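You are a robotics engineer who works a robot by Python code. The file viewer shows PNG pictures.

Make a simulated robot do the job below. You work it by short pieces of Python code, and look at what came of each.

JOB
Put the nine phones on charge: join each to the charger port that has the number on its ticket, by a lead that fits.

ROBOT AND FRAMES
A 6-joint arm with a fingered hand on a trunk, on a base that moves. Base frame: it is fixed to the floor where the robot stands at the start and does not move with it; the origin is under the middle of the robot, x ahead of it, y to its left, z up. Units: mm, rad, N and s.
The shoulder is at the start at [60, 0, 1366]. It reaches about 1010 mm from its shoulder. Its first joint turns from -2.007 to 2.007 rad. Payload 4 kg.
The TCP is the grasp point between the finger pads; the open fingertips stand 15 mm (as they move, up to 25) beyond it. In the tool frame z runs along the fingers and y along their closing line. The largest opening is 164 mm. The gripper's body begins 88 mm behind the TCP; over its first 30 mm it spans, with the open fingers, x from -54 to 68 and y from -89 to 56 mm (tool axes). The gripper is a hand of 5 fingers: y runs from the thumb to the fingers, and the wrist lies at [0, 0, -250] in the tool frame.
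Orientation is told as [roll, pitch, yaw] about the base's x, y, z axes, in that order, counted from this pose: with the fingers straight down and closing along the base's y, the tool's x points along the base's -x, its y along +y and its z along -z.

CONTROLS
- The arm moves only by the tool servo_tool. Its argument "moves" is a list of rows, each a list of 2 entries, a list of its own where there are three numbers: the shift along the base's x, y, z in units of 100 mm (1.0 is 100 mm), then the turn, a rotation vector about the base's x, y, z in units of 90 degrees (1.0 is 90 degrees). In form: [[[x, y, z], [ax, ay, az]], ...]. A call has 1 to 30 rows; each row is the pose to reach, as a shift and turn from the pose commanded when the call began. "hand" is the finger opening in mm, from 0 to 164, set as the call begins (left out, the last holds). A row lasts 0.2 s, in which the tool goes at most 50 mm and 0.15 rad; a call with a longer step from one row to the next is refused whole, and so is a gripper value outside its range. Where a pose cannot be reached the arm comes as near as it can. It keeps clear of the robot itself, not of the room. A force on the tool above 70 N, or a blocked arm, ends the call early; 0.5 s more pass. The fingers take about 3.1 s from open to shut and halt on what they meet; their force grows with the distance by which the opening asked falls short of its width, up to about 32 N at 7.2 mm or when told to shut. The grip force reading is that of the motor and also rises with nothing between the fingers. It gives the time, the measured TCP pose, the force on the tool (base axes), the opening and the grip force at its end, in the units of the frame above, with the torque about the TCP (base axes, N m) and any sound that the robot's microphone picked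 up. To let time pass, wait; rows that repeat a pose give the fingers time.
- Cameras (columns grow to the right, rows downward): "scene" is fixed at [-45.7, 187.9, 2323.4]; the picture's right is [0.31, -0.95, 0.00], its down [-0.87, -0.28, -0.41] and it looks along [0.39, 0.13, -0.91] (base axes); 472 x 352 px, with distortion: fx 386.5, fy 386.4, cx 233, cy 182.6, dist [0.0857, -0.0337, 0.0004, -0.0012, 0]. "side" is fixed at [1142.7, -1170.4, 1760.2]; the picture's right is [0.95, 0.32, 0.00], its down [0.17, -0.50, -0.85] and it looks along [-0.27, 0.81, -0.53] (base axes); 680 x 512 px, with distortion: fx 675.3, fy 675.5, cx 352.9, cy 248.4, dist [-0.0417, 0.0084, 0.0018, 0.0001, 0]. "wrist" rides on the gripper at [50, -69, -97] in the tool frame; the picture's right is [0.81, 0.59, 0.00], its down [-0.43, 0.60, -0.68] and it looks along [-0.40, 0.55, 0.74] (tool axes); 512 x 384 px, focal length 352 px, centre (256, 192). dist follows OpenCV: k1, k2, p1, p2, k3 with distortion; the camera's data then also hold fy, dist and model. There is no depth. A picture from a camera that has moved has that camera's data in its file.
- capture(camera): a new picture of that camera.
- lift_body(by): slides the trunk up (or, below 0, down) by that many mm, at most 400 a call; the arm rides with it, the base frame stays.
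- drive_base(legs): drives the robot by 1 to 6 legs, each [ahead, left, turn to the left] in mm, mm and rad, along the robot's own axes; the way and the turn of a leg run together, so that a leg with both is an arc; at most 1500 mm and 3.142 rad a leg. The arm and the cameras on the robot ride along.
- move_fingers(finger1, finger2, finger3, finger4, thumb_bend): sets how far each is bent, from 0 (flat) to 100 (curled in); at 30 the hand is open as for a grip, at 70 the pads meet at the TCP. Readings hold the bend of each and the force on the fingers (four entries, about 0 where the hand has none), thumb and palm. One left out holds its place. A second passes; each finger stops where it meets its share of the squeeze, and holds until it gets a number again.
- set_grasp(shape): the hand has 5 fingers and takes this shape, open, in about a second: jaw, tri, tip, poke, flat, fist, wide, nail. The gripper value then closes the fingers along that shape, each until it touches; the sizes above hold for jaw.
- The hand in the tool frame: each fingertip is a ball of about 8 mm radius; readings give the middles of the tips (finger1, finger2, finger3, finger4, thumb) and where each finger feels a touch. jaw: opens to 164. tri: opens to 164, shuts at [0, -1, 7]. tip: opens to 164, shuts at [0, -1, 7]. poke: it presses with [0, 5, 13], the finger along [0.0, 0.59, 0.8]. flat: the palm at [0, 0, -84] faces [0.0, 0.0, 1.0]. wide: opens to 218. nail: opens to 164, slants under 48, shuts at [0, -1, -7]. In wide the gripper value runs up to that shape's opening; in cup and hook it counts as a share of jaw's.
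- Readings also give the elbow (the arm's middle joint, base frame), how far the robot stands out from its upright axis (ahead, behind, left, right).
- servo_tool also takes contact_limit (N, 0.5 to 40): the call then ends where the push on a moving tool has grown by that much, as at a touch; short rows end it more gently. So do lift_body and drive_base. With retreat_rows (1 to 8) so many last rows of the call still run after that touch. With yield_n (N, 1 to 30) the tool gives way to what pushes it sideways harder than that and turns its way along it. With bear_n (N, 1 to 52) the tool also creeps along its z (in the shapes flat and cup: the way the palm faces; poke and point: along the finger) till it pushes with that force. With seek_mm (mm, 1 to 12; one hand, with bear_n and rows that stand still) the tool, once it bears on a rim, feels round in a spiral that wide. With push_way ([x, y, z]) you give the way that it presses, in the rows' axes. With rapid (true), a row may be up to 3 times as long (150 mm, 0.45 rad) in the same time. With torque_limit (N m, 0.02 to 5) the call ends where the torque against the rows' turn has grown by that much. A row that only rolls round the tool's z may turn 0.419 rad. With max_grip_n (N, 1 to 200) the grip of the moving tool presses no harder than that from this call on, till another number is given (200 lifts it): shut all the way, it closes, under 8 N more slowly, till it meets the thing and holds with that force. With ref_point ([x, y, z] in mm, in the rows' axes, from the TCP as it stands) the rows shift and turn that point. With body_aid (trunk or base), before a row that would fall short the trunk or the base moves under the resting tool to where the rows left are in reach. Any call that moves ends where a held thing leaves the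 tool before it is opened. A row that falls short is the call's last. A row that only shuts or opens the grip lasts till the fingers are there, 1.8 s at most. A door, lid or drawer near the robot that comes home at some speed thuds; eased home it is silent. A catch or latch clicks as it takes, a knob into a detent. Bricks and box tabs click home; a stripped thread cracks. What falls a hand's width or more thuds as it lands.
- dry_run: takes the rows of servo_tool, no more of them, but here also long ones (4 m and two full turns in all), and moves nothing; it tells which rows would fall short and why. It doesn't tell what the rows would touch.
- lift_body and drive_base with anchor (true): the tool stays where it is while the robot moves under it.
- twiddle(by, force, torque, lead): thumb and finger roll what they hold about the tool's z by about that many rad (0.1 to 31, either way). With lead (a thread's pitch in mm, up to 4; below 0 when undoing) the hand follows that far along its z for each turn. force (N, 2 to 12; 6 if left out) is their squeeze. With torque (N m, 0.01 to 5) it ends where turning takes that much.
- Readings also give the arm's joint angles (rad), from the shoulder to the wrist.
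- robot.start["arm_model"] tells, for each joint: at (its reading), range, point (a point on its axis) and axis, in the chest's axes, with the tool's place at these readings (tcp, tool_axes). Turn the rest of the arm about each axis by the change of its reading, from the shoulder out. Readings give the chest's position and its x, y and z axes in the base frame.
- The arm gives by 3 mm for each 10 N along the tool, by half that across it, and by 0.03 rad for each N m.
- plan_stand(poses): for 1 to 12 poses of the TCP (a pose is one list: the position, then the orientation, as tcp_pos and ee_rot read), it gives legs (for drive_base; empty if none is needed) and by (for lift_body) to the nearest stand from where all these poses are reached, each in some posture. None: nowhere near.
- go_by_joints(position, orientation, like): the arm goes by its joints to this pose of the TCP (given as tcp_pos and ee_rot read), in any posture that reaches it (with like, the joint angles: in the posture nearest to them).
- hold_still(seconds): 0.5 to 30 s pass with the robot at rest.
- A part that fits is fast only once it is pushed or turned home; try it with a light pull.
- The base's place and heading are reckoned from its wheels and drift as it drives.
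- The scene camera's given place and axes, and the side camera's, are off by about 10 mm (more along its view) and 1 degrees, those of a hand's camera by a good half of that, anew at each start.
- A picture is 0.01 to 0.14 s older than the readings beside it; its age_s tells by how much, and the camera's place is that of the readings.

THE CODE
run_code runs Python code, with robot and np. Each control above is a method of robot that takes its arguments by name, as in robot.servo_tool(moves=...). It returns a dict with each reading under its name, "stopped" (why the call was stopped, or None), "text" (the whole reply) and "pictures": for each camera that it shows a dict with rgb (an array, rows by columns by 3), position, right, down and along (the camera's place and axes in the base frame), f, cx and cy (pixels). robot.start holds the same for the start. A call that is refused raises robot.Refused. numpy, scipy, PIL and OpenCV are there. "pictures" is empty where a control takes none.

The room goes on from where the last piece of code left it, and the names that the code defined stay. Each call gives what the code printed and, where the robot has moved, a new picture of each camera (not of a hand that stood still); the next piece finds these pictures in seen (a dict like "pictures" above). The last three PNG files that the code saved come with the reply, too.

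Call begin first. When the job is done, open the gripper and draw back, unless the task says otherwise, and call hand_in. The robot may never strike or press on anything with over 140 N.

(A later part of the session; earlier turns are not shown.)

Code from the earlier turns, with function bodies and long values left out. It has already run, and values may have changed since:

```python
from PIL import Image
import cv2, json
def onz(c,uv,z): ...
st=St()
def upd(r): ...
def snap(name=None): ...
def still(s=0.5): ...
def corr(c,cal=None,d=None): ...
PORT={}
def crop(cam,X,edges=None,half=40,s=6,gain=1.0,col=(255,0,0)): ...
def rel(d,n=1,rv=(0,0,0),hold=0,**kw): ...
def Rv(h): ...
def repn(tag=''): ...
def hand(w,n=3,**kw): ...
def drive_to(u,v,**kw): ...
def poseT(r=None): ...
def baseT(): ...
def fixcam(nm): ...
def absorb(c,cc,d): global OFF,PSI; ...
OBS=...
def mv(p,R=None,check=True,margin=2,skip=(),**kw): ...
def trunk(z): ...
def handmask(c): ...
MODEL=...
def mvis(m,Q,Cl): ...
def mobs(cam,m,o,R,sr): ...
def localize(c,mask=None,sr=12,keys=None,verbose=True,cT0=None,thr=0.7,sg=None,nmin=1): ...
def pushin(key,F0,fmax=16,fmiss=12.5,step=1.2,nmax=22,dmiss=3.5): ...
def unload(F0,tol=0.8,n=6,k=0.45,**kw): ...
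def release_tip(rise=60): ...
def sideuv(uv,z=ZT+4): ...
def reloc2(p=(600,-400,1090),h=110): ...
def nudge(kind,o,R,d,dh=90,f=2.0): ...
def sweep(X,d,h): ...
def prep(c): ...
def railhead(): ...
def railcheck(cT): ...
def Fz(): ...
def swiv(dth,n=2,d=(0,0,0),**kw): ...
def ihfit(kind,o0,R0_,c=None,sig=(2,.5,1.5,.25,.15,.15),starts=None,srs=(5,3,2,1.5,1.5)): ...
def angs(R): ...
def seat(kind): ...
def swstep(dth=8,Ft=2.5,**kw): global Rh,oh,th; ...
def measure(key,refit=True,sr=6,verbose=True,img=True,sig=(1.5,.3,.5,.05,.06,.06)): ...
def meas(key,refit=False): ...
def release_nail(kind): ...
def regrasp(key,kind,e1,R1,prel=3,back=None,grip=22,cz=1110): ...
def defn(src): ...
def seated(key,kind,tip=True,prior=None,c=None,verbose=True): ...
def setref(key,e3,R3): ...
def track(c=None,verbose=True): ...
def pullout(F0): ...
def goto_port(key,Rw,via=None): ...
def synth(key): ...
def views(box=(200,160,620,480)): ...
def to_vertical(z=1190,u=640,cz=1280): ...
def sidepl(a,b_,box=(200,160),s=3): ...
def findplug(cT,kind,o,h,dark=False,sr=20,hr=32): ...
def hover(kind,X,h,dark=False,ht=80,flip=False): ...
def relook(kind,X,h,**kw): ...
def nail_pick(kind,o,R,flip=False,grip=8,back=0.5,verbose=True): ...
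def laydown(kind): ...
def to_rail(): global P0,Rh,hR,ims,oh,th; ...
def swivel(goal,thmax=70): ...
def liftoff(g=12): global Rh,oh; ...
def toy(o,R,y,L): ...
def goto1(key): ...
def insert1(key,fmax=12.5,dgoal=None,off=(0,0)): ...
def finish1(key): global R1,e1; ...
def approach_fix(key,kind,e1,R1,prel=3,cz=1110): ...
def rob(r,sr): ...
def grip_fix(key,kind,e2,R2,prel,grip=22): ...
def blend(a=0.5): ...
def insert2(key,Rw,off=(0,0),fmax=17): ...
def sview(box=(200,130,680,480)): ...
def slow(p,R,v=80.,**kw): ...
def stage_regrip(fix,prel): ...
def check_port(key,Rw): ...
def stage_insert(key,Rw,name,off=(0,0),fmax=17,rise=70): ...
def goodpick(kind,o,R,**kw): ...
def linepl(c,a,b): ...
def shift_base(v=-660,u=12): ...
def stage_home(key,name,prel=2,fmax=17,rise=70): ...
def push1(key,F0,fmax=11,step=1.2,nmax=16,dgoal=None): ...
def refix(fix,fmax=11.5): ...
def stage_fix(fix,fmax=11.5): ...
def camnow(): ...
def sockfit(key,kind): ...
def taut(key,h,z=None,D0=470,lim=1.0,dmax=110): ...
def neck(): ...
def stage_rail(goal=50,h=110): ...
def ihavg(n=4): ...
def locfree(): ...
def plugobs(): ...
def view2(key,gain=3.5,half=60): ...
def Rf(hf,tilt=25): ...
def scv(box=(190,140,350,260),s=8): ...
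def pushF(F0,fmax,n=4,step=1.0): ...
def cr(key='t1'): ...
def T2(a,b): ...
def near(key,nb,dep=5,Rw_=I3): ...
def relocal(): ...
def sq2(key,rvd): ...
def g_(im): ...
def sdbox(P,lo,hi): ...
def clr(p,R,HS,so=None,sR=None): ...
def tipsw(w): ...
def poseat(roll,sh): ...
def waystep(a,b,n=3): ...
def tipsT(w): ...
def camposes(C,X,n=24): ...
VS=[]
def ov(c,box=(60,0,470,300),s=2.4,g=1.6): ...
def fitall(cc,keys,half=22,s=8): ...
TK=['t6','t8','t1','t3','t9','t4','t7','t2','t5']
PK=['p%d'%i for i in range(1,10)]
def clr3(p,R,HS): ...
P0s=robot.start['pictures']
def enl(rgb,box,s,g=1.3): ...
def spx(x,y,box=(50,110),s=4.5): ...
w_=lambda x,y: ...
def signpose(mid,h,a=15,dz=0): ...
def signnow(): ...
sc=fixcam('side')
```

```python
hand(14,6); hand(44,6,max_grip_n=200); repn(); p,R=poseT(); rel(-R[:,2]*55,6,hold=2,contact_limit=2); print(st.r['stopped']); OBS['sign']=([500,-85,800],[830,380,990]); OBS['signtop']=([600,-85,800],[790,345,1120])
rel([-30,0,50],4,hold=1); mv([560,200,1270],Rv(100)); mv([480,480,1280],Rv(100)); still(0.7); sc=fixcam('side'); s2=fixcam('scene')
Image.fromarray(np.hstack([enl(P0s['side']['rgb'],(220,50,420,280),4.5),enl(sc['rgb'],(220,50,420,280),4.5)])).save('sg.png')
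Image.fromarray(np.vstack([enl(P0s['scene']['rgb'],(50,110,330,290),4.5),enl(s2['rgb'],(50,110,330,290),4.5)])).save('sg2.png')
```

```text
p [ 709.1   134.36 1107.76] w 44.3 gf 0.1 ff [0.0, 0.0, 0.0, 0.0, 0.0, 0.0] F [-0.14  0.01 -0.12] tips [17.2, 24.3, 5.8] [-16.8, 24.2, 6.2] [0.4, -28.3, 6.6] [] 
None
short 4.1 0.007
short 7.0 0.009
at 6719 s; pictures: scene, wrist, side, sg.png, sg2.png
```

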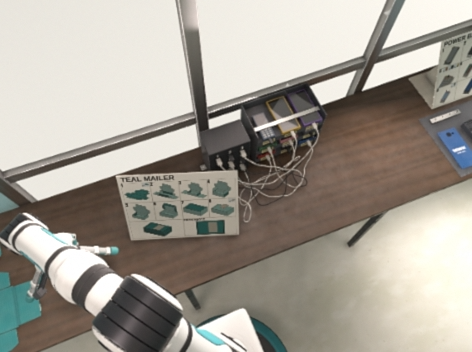

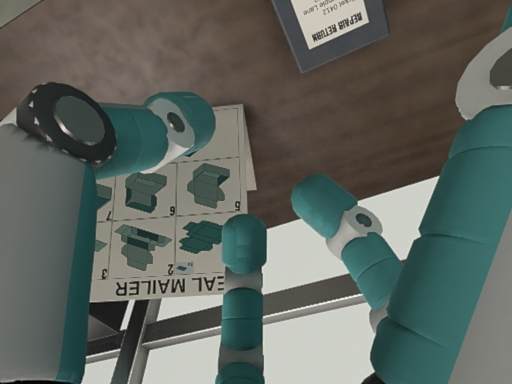

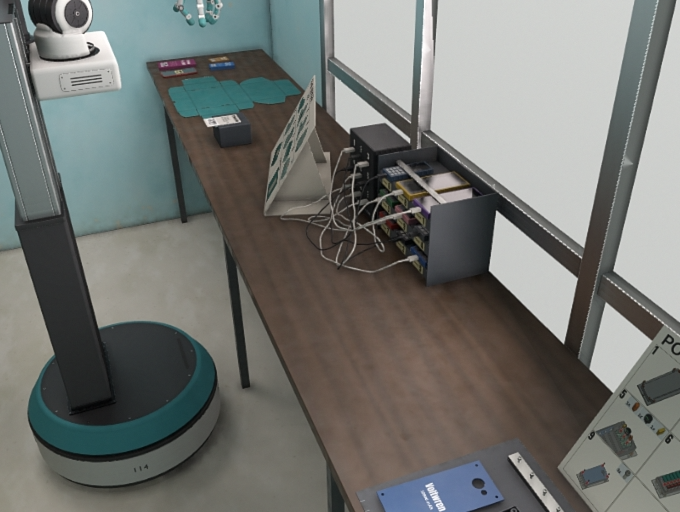

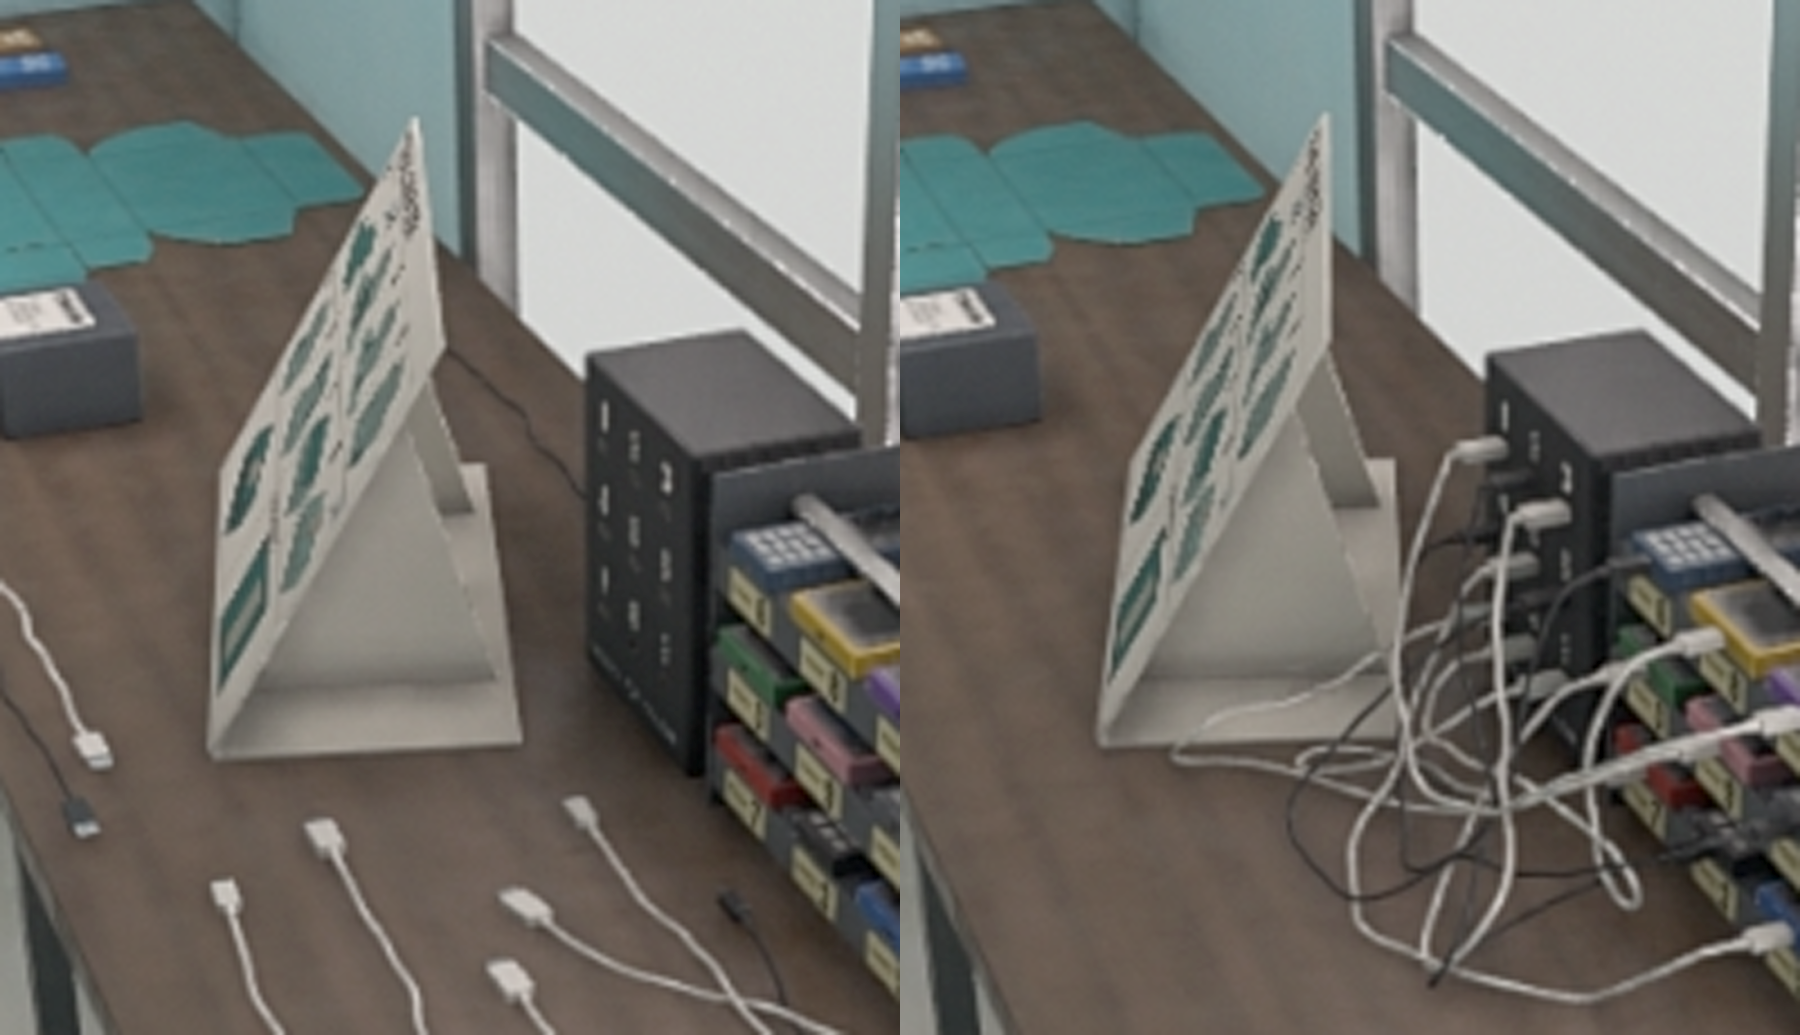

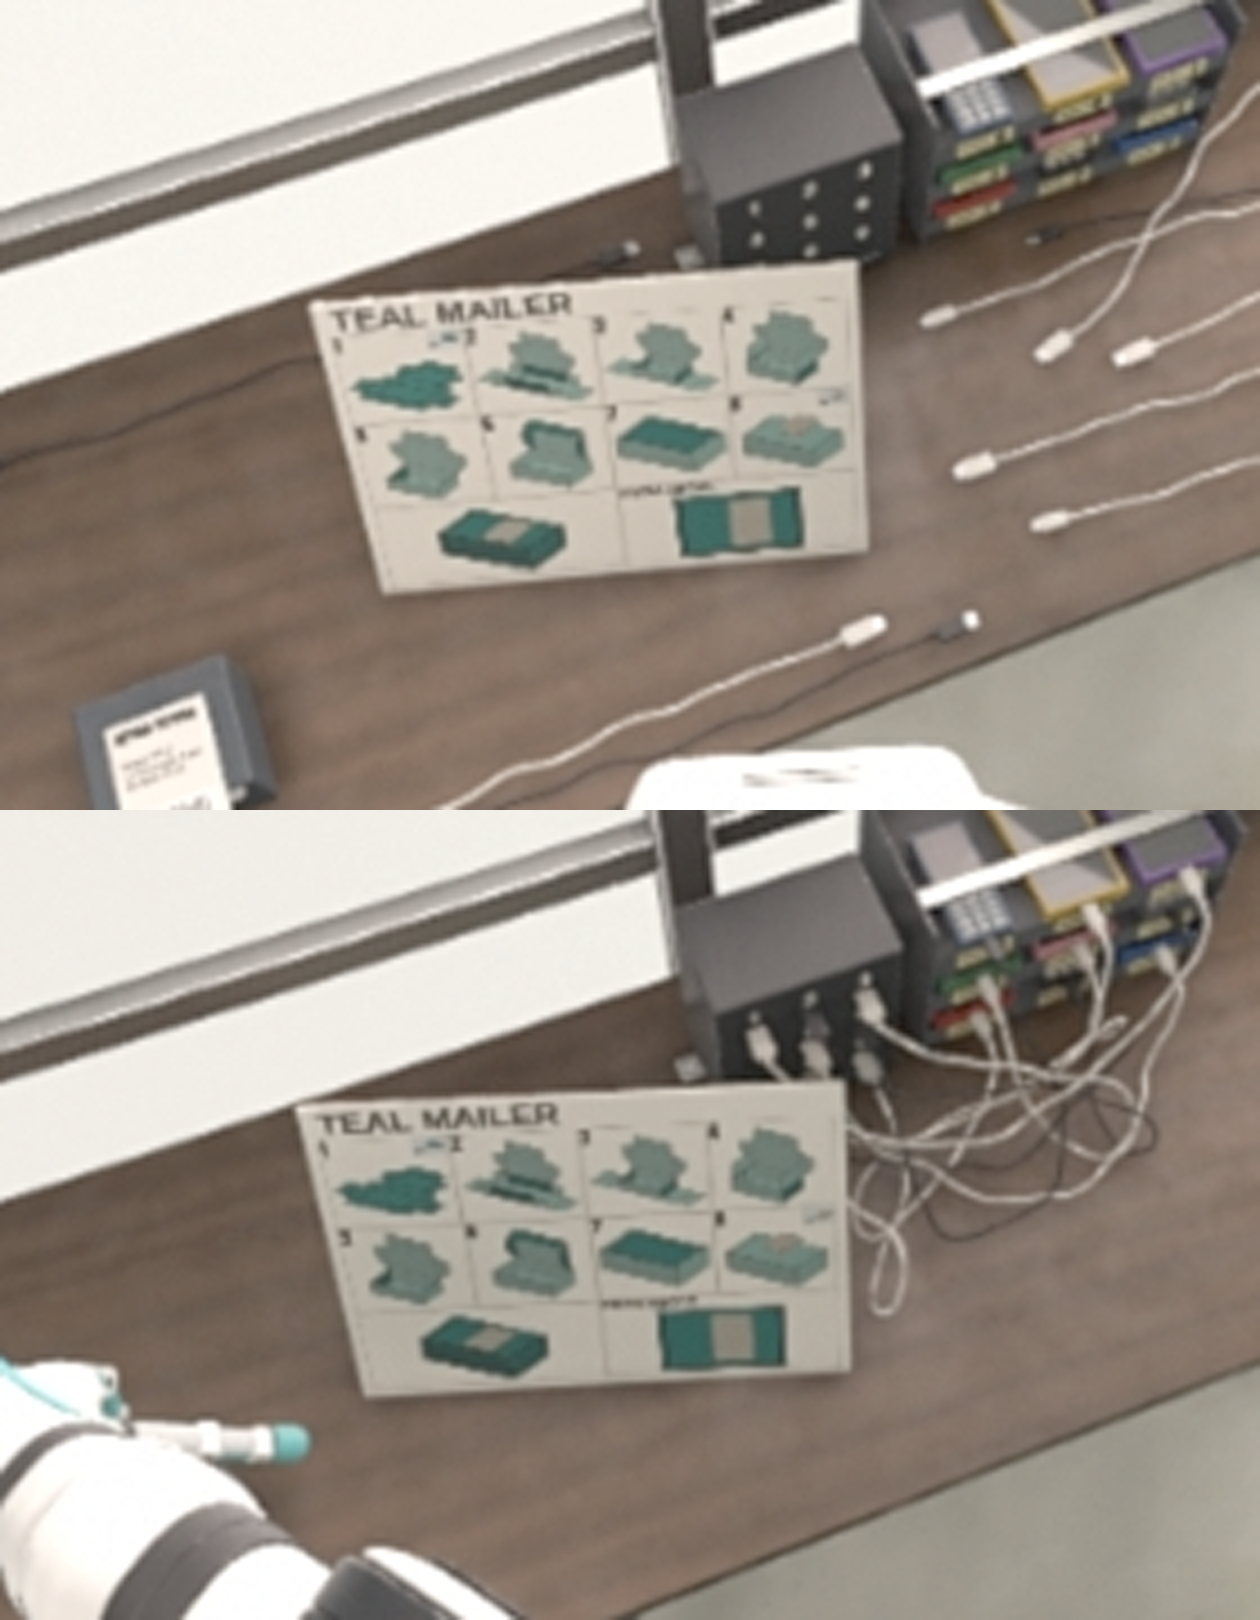

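```python
mv([460,200,1280],Rv(110)); hand(164,8); drive_to(10,-250); print(baseT(),st.r['stopped']); trunk(1300); VS3=[]
for p_,h_ in (((580,-230,1110),126),((560,-380,1100),165),((640,-260,1150),126)):
    try: mv(p_,Rv(h_),margin=15)
    except RuntimeError as ex: print(ex); continue
    still(0.8); c=snap(); hm=handmask(c); cc,d=localize(c,mask=hm,sr=15)
    if cc is not None: absorb(c,cc,d)
    VS3.append((c,cc)); Image.fromarray(ov(c,(40,0,480,330),3.6,1.7)).save(f'w{len(VS3)}.png')
```

```text
short 6.4 0.003
[  14.14 -241.72    2.09] None
  loc ['td6', 'pd3', 'td3', 'pd8', 'pd9', 'tt8'] rms 0.14 d [ 1.29  1.75 -0.27] [ 0.06 -0.02 -0.03]
  loc ['td6', 'td8', 'pd2', 'pd3', 'td3', 'pd4', 'td9', 'pd5', 'pd6', 'td7', 'pd8', 'pd9'] rms 0.19 d [-0.76 -1.27  0.25] [-0.02  0.04 -0.13]
short 4.6 0.004
  loc ['td6', 'pd3', 'td3', 'tt1'] rms 0.11 d [-0.39  0.37  0.05] [-0.02 -0.04  0.06]
at 6740 s; pictures: scene, wrist, side, w1.png, w2.png, w3.png
```

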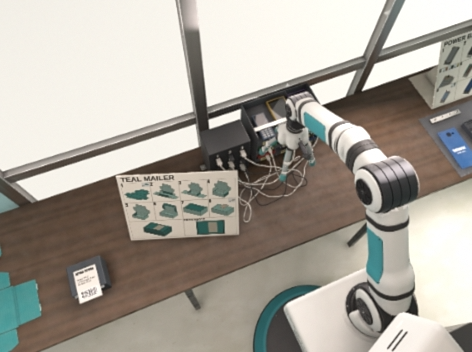

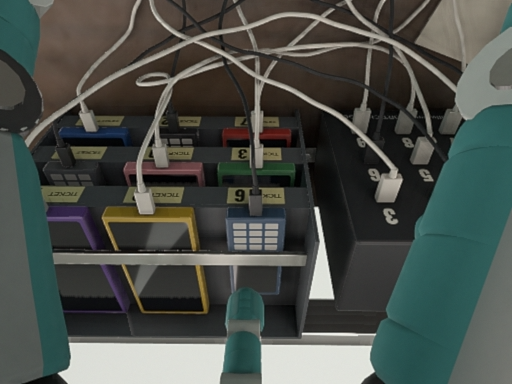

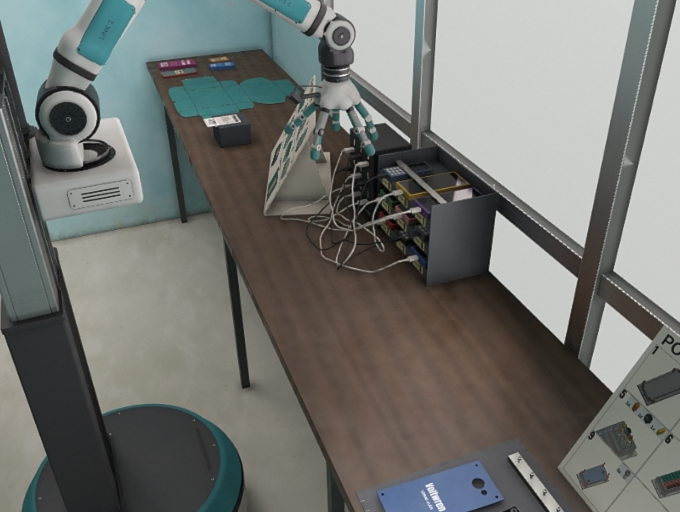

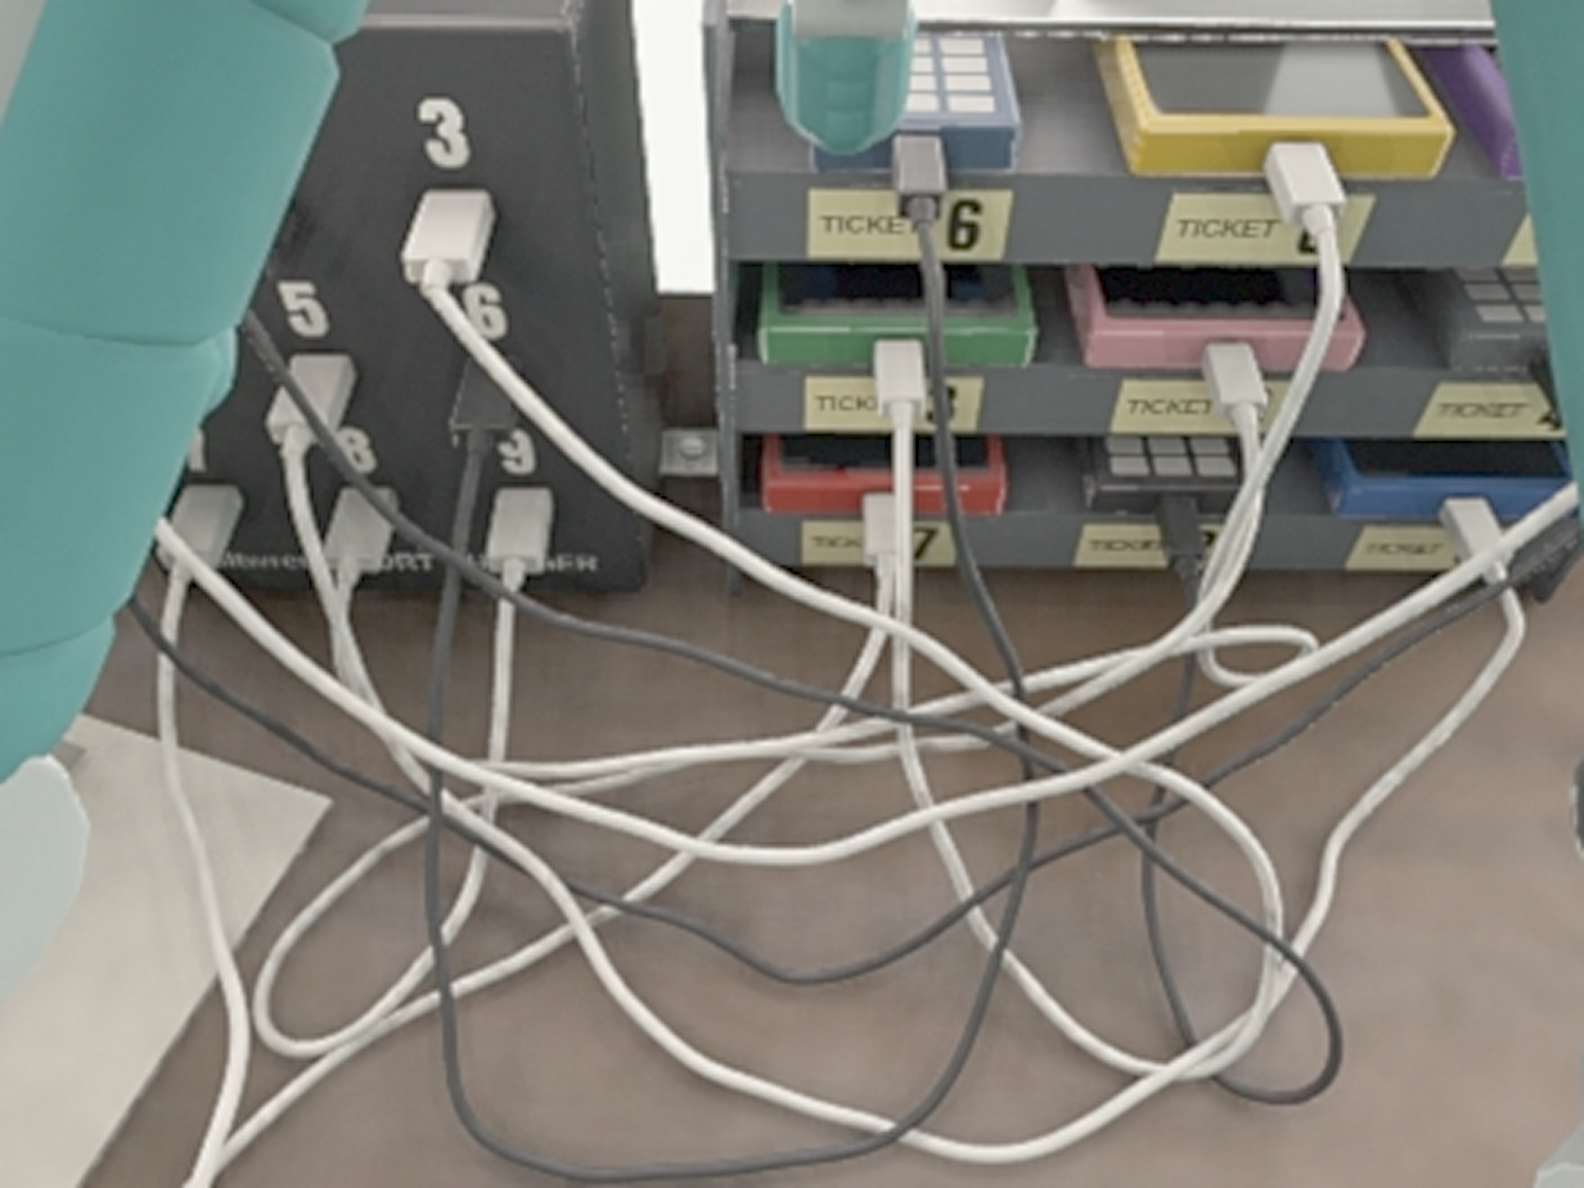

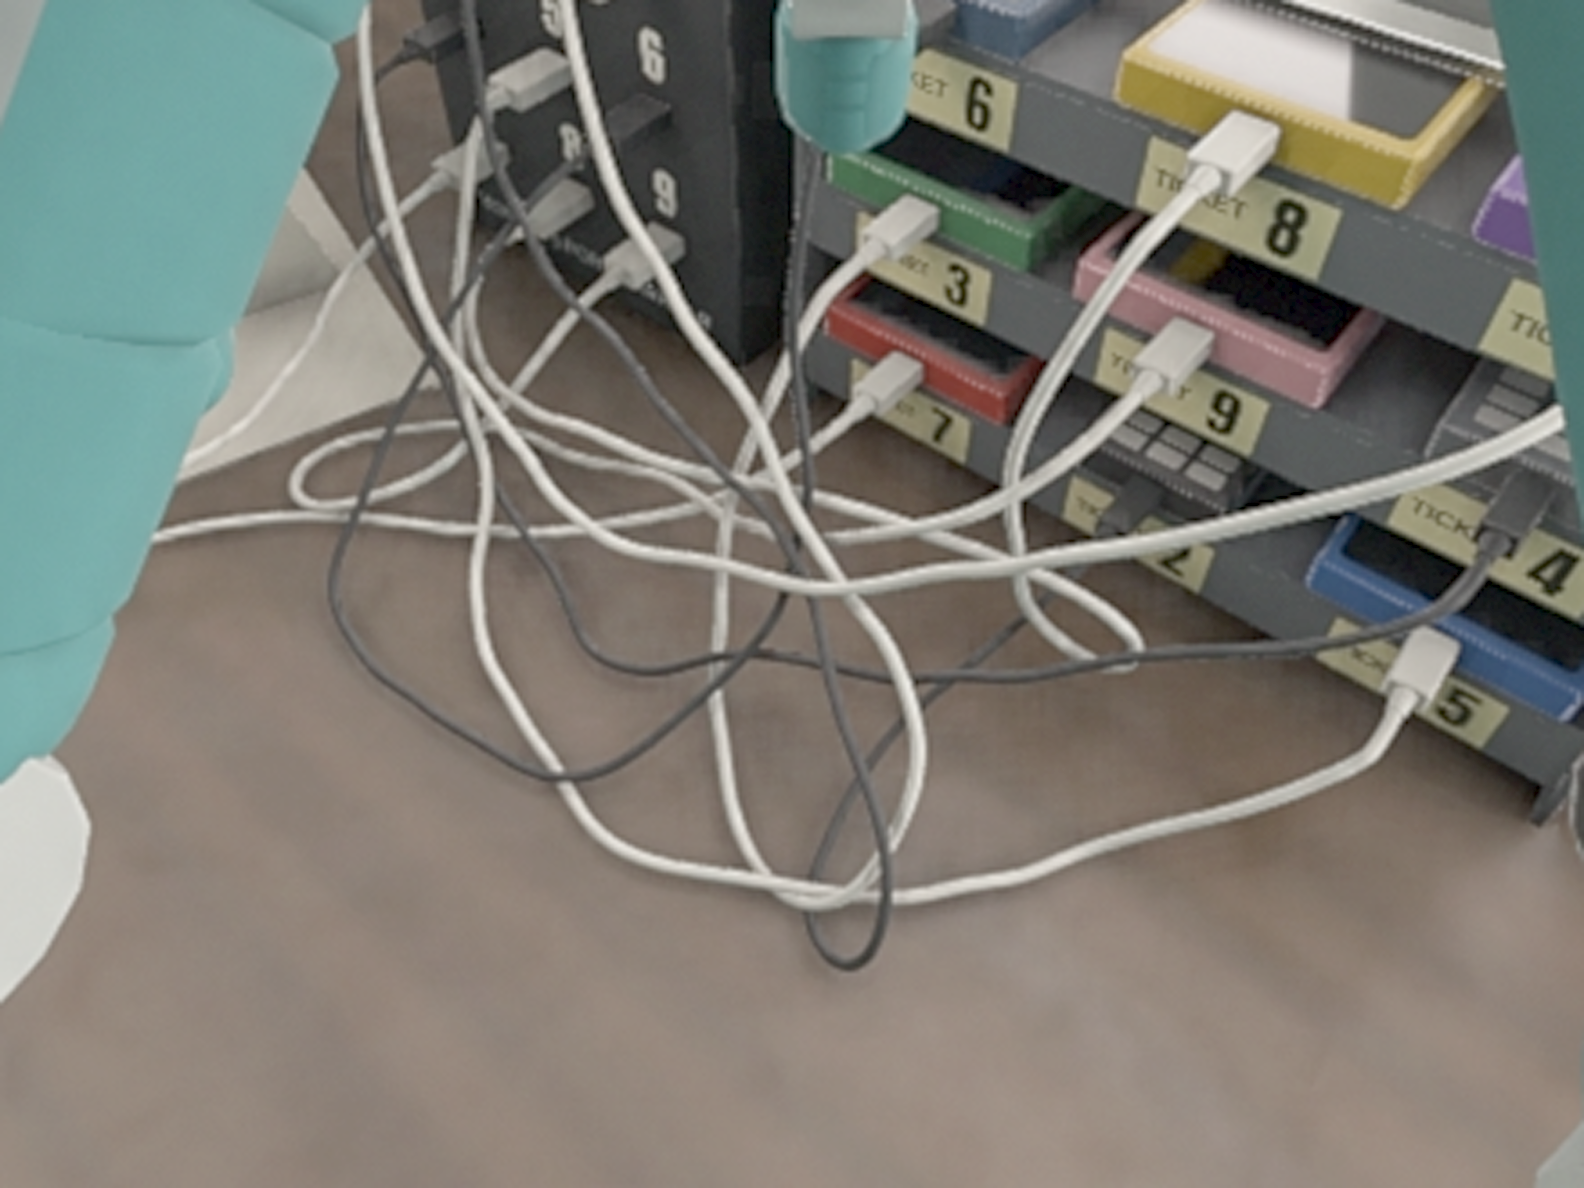

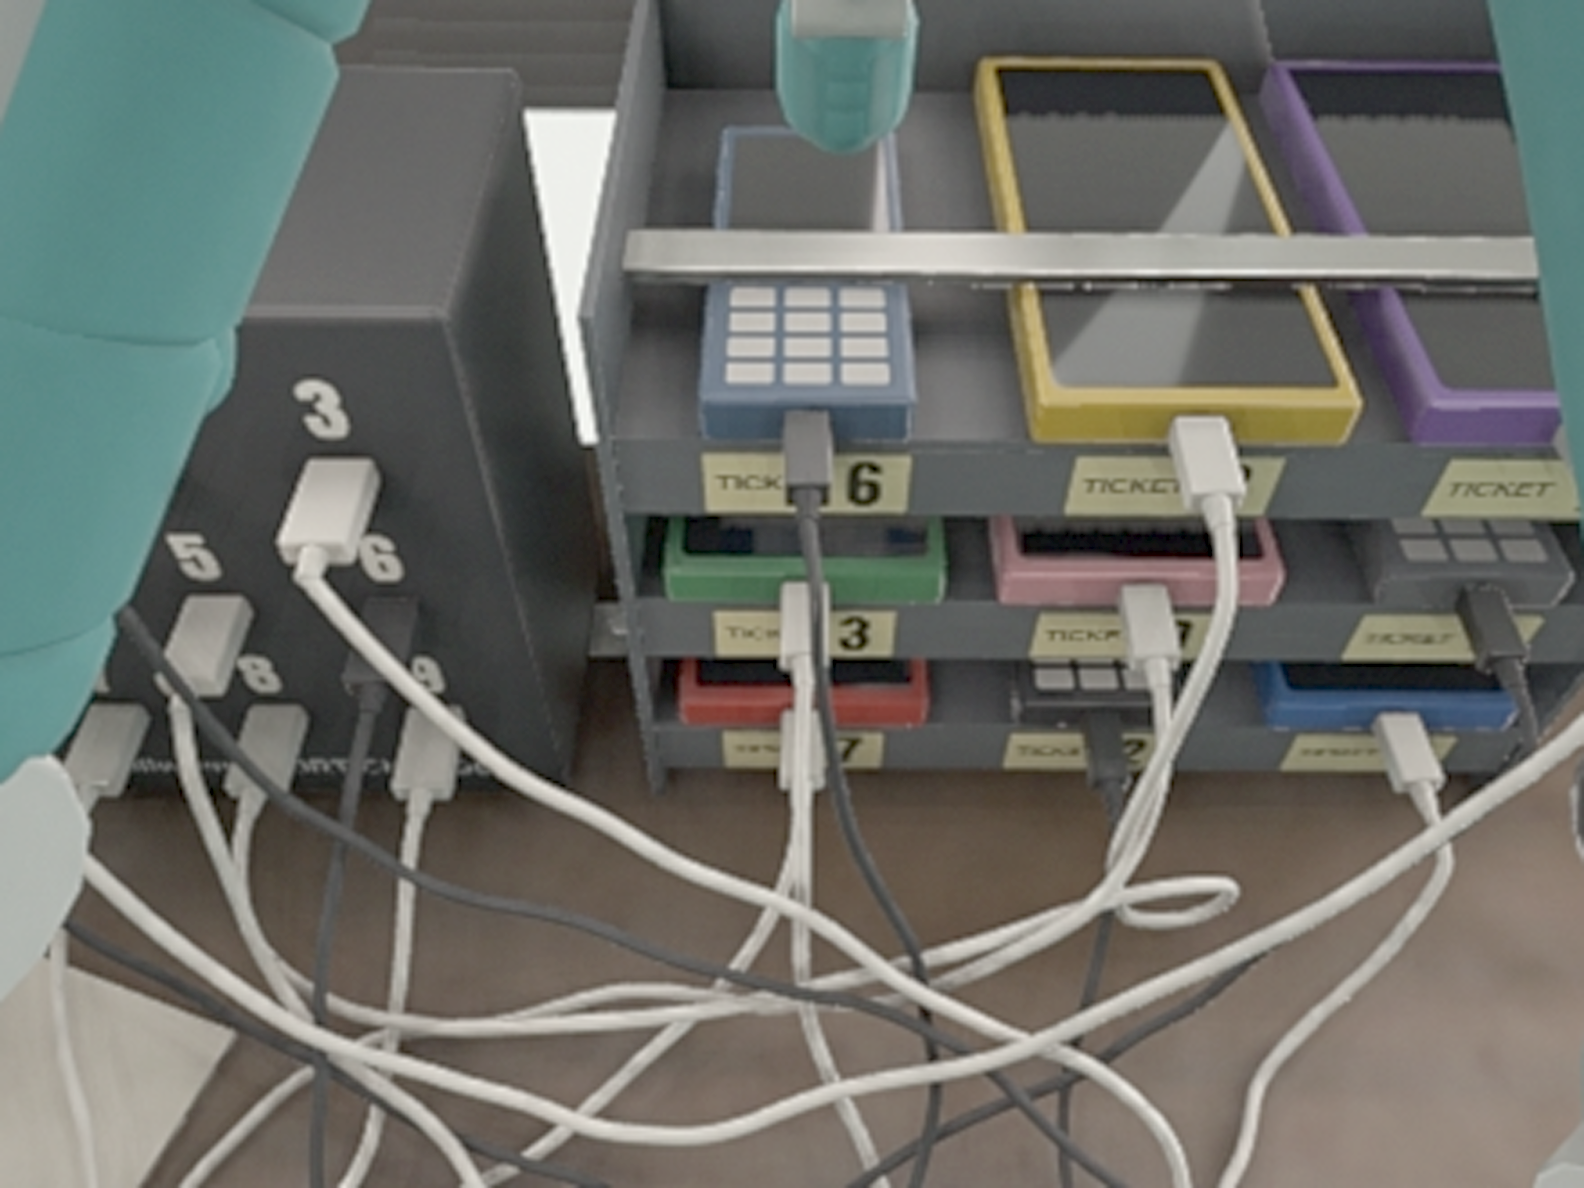

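```python
for c,cc in VS3: _=fitall(cc,TK+PK)
mv([700,-230,1170],Rv(150),margin=15); still(0.8); c=snap(); cc,d=localize(c,mask=handmask(c),sr=8); Image.fromarray(fitall(cc,PK+['t6','t3','t7'],half=20,s=7)).save('f0.png')
mv([560,-330,1230],Rv(110)); mv([400,-330,1260],Rv(60)); upd(robot.set_grasp(shape='jaw')); hand(164,6); still(8); print(poseT()[0],Fz(),st.r['finger forces'])
sc=fixcam('side'); s2=fixcam('scene')
Image.fromarray(np.hstack([enl(P0s['side']['rgb'],(0,0,680,512),1.4,1.1),enl(sc['rgb'],(0,0,680,512),1.4,1.1)])).save('f1.png')
Image.fromarray(np.hstack([enl(P0s['scene']['rgb'],(0,0,472,352),2,1.1),enl(s2['rgb'],(0,0,472,352),2,1.1)])).save('f2.png')
```

```text
{'t6': (0.5, 41.3), 't8': (0.8, 57.8), 't3': (0.4, 52.9), 't9': (0.7, 51.8), 't4': (0.4, 11.0), 't7': (0.7, 31.4), 't2': (3.1, 38.7), 't5': (1.2, 48.1), 'p1': (0.0, -0.0), 'p2': (-0.6, 6.7), 'p3': (0.7, 54.1), 'p4': (0.0, -0.0), 'p5': (0.5, 52.4), 'p6': (-0.8, 41.7), 'p7': (0.4, 45.3), 'p8': (0.2, 46.8), 'p9': (0.7, 52.1)}
{'t6': (0.6, 19.1), 't8': (0.5, 55.5), 't1': (0.2, 0.3), 't3': (0.6, 57.1), 't9': (0.7, 55.0), 't4': (3.7, 34.5), 't7': (0.6, 61.2), 't2': (3.4, 26.9), 't5': (1.5, 51.2), 'p1': (0.4, 37.5), 'p2': (0.3, 46.7), 'p3': (0.5, 56.8), 'p4': (0.5, 39.4), 'p5': (0.4, 53.4), 'p6': (1.1, 34.5), 'p7': (0.5, 44.7), 'p8': (0.9, 38.2), 'p9': (1.0, 49.6)}
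{'t6': (0.7, 45.5), 't8': (0.6, 59.3), 't1': (0.7, 4.9), 't3': (0.4, 43.3), 't9': (0.5, 49.9), 't4': (0.1, 40.5), 't7': (0.3, 41.7), 't2': (2.6, 29.8), 't5': (0.9, 53.1), 'p2': (0.0, -0.0), 'p3': (0.4, 57.5), 'p4': (0.0, -0.0), 'p5': (0.5, 52.2), 'p6': (0.6, 40.8), 'p7': (0.4, 43.6), 'p8': (0.5, 47.2), 'p9': (0.1, 44.1)}
  loc ['td6', 'pd2', 'pd3', 'td3', 'pd4', 'pd5', 'td7', 'pd9'] rms 0.15 d [ 0.7   0.15 -0.61] [-0.02  0.02  0.03]
{'p1': (0.1, 59.4), 'p2': (-0.5, 38.1), 'p3': (0.3, 52.9), 'p4': (0.6, 32.6), 'p5': (0.4, 50.9), 'p6': (0.1, 30.5), 'p7': (0.2, 47.6), 'p8': (0.2, 44.8), 'p9': (0.4, 47.5), 't6': (0.5, 43.5), 't3': (0.3, 47.4), 't7': (0.4, 37.2)}
short 4.8 0.008
[ 398.13 -328.62 1257.97] [-0.11 -0.11 -0.04] [0.0, 0.1, 0.0, 0.1, 0.0, 0.0]
at 6756 s; pictures: scene, wrist, side, f0.png, f1.png, f2.png
```

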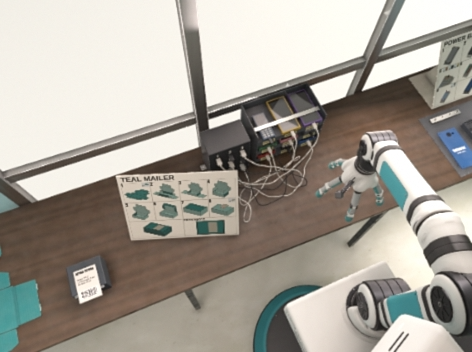

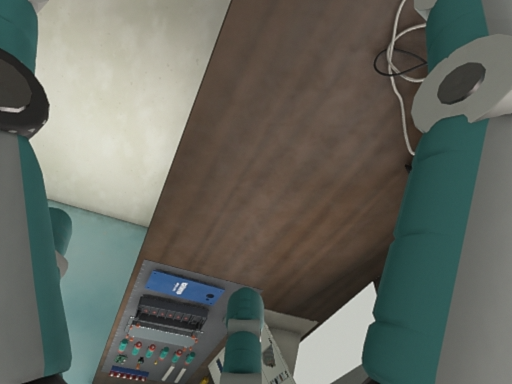

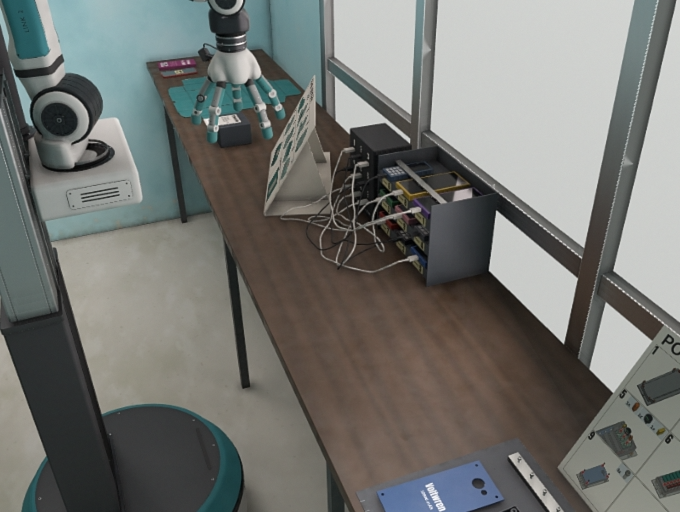

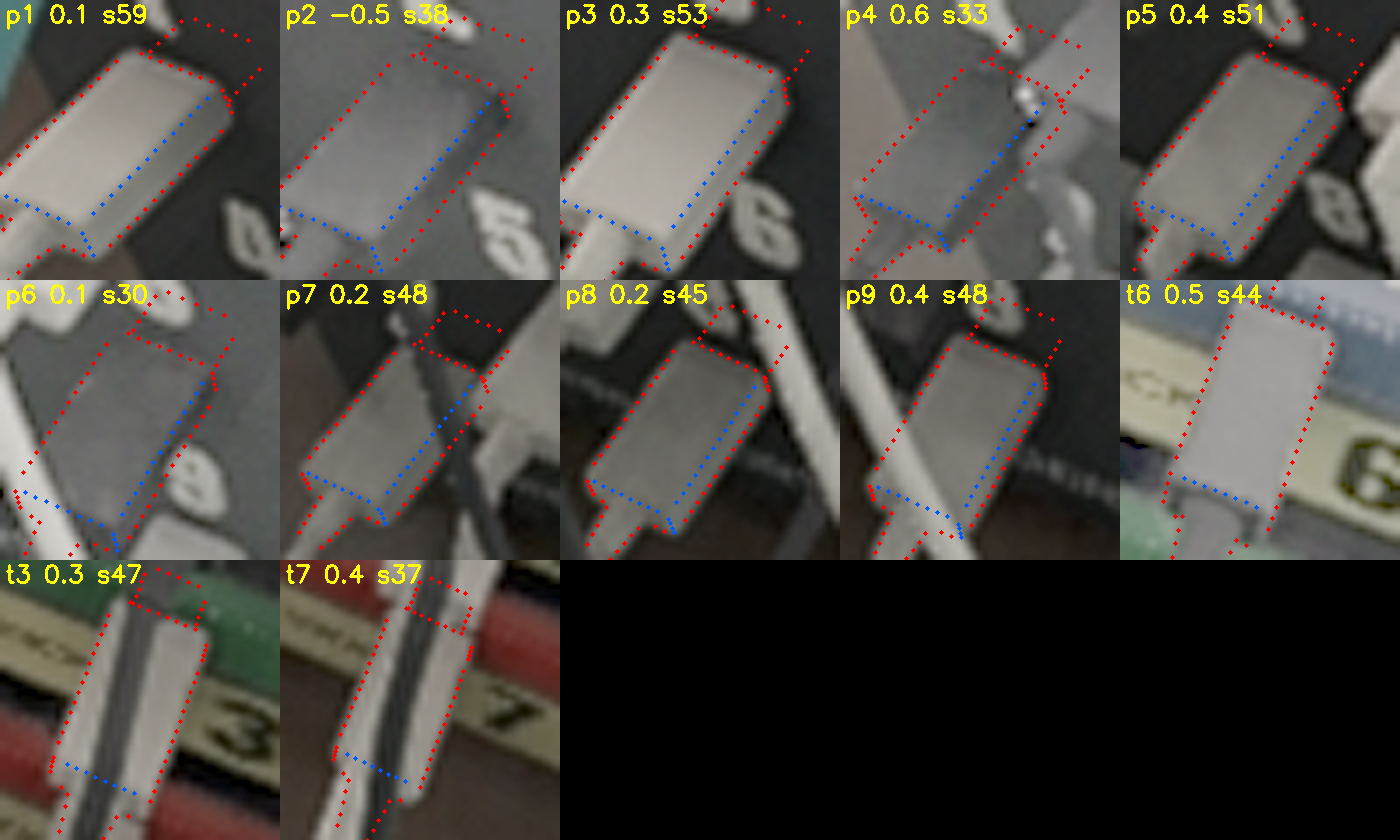

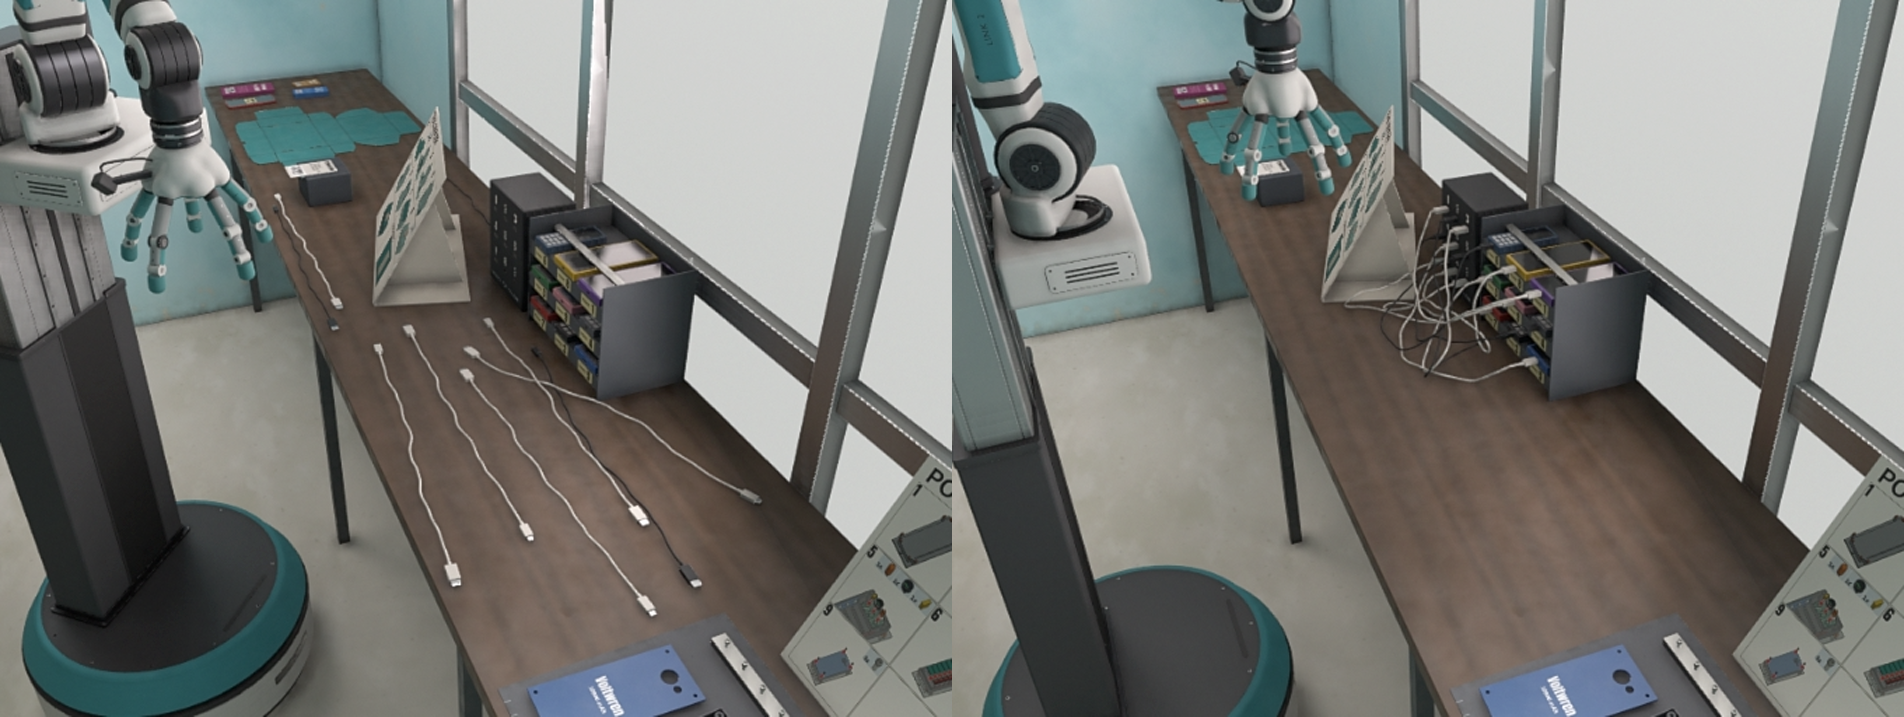

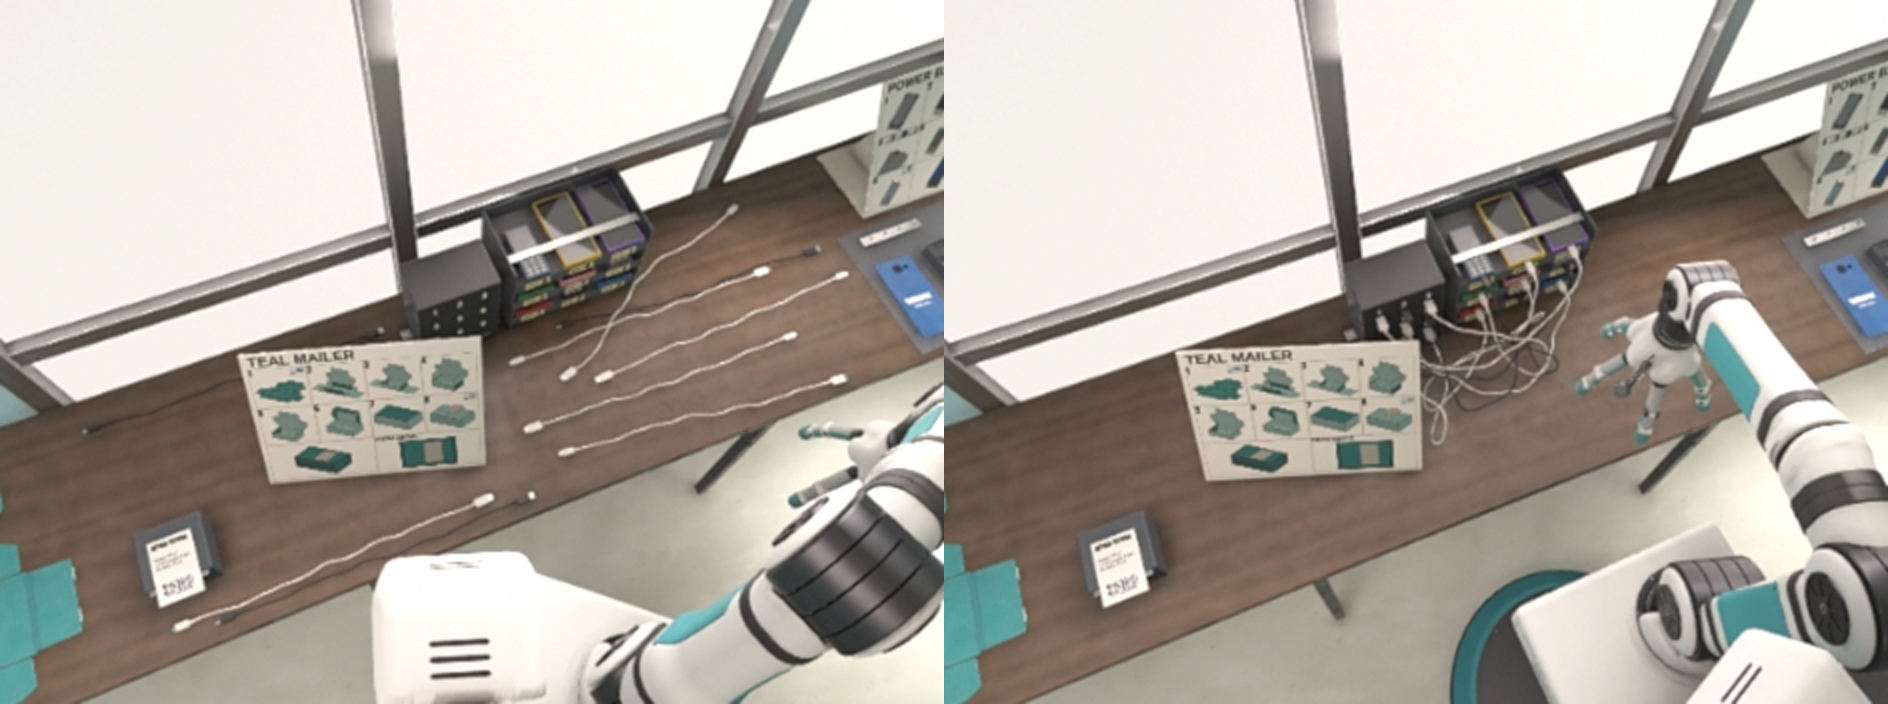

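```python
rows=[]
for key in ('t2','t4','t6'):
    ims=[]
    for c,cc in (VS[0],VS[1],VS3[0],VS3[1],VS3[2]):
        cT=prep(dict(cc)); im=crop(cT,PORT[key]-[8,0,0],None,22,8,1.0)[::-1,::-1].astype(float); im=np.clip((im-10)/110,0,1)**0.7*255; ims.append(im.astype(np.uint8))
    rows.append(np.hstack(ims))
Image.fromarray(np.vstack(rows)).save('f3.png'); print(PORT['t2'],PORT['t4'],PORT['t6'],MODEL['B'])
```

```text
[ 769.2 -345.7  903. ] [ 769.2 -439.7  968. ] [ 769.2 -251.7 1033. ] {'L': 23.8, 'w': 11.0, 'h': 8.6, 'r': 0.9, 'l': 9.5, 'mw': 5.3, 'mh': 5.3, 'mr': 2.6, 'rl': 9.0, 'r1': 3.2, 'r2': 2.1, 'nonose': 0}
at 6756 s; pictures: f3.png
```

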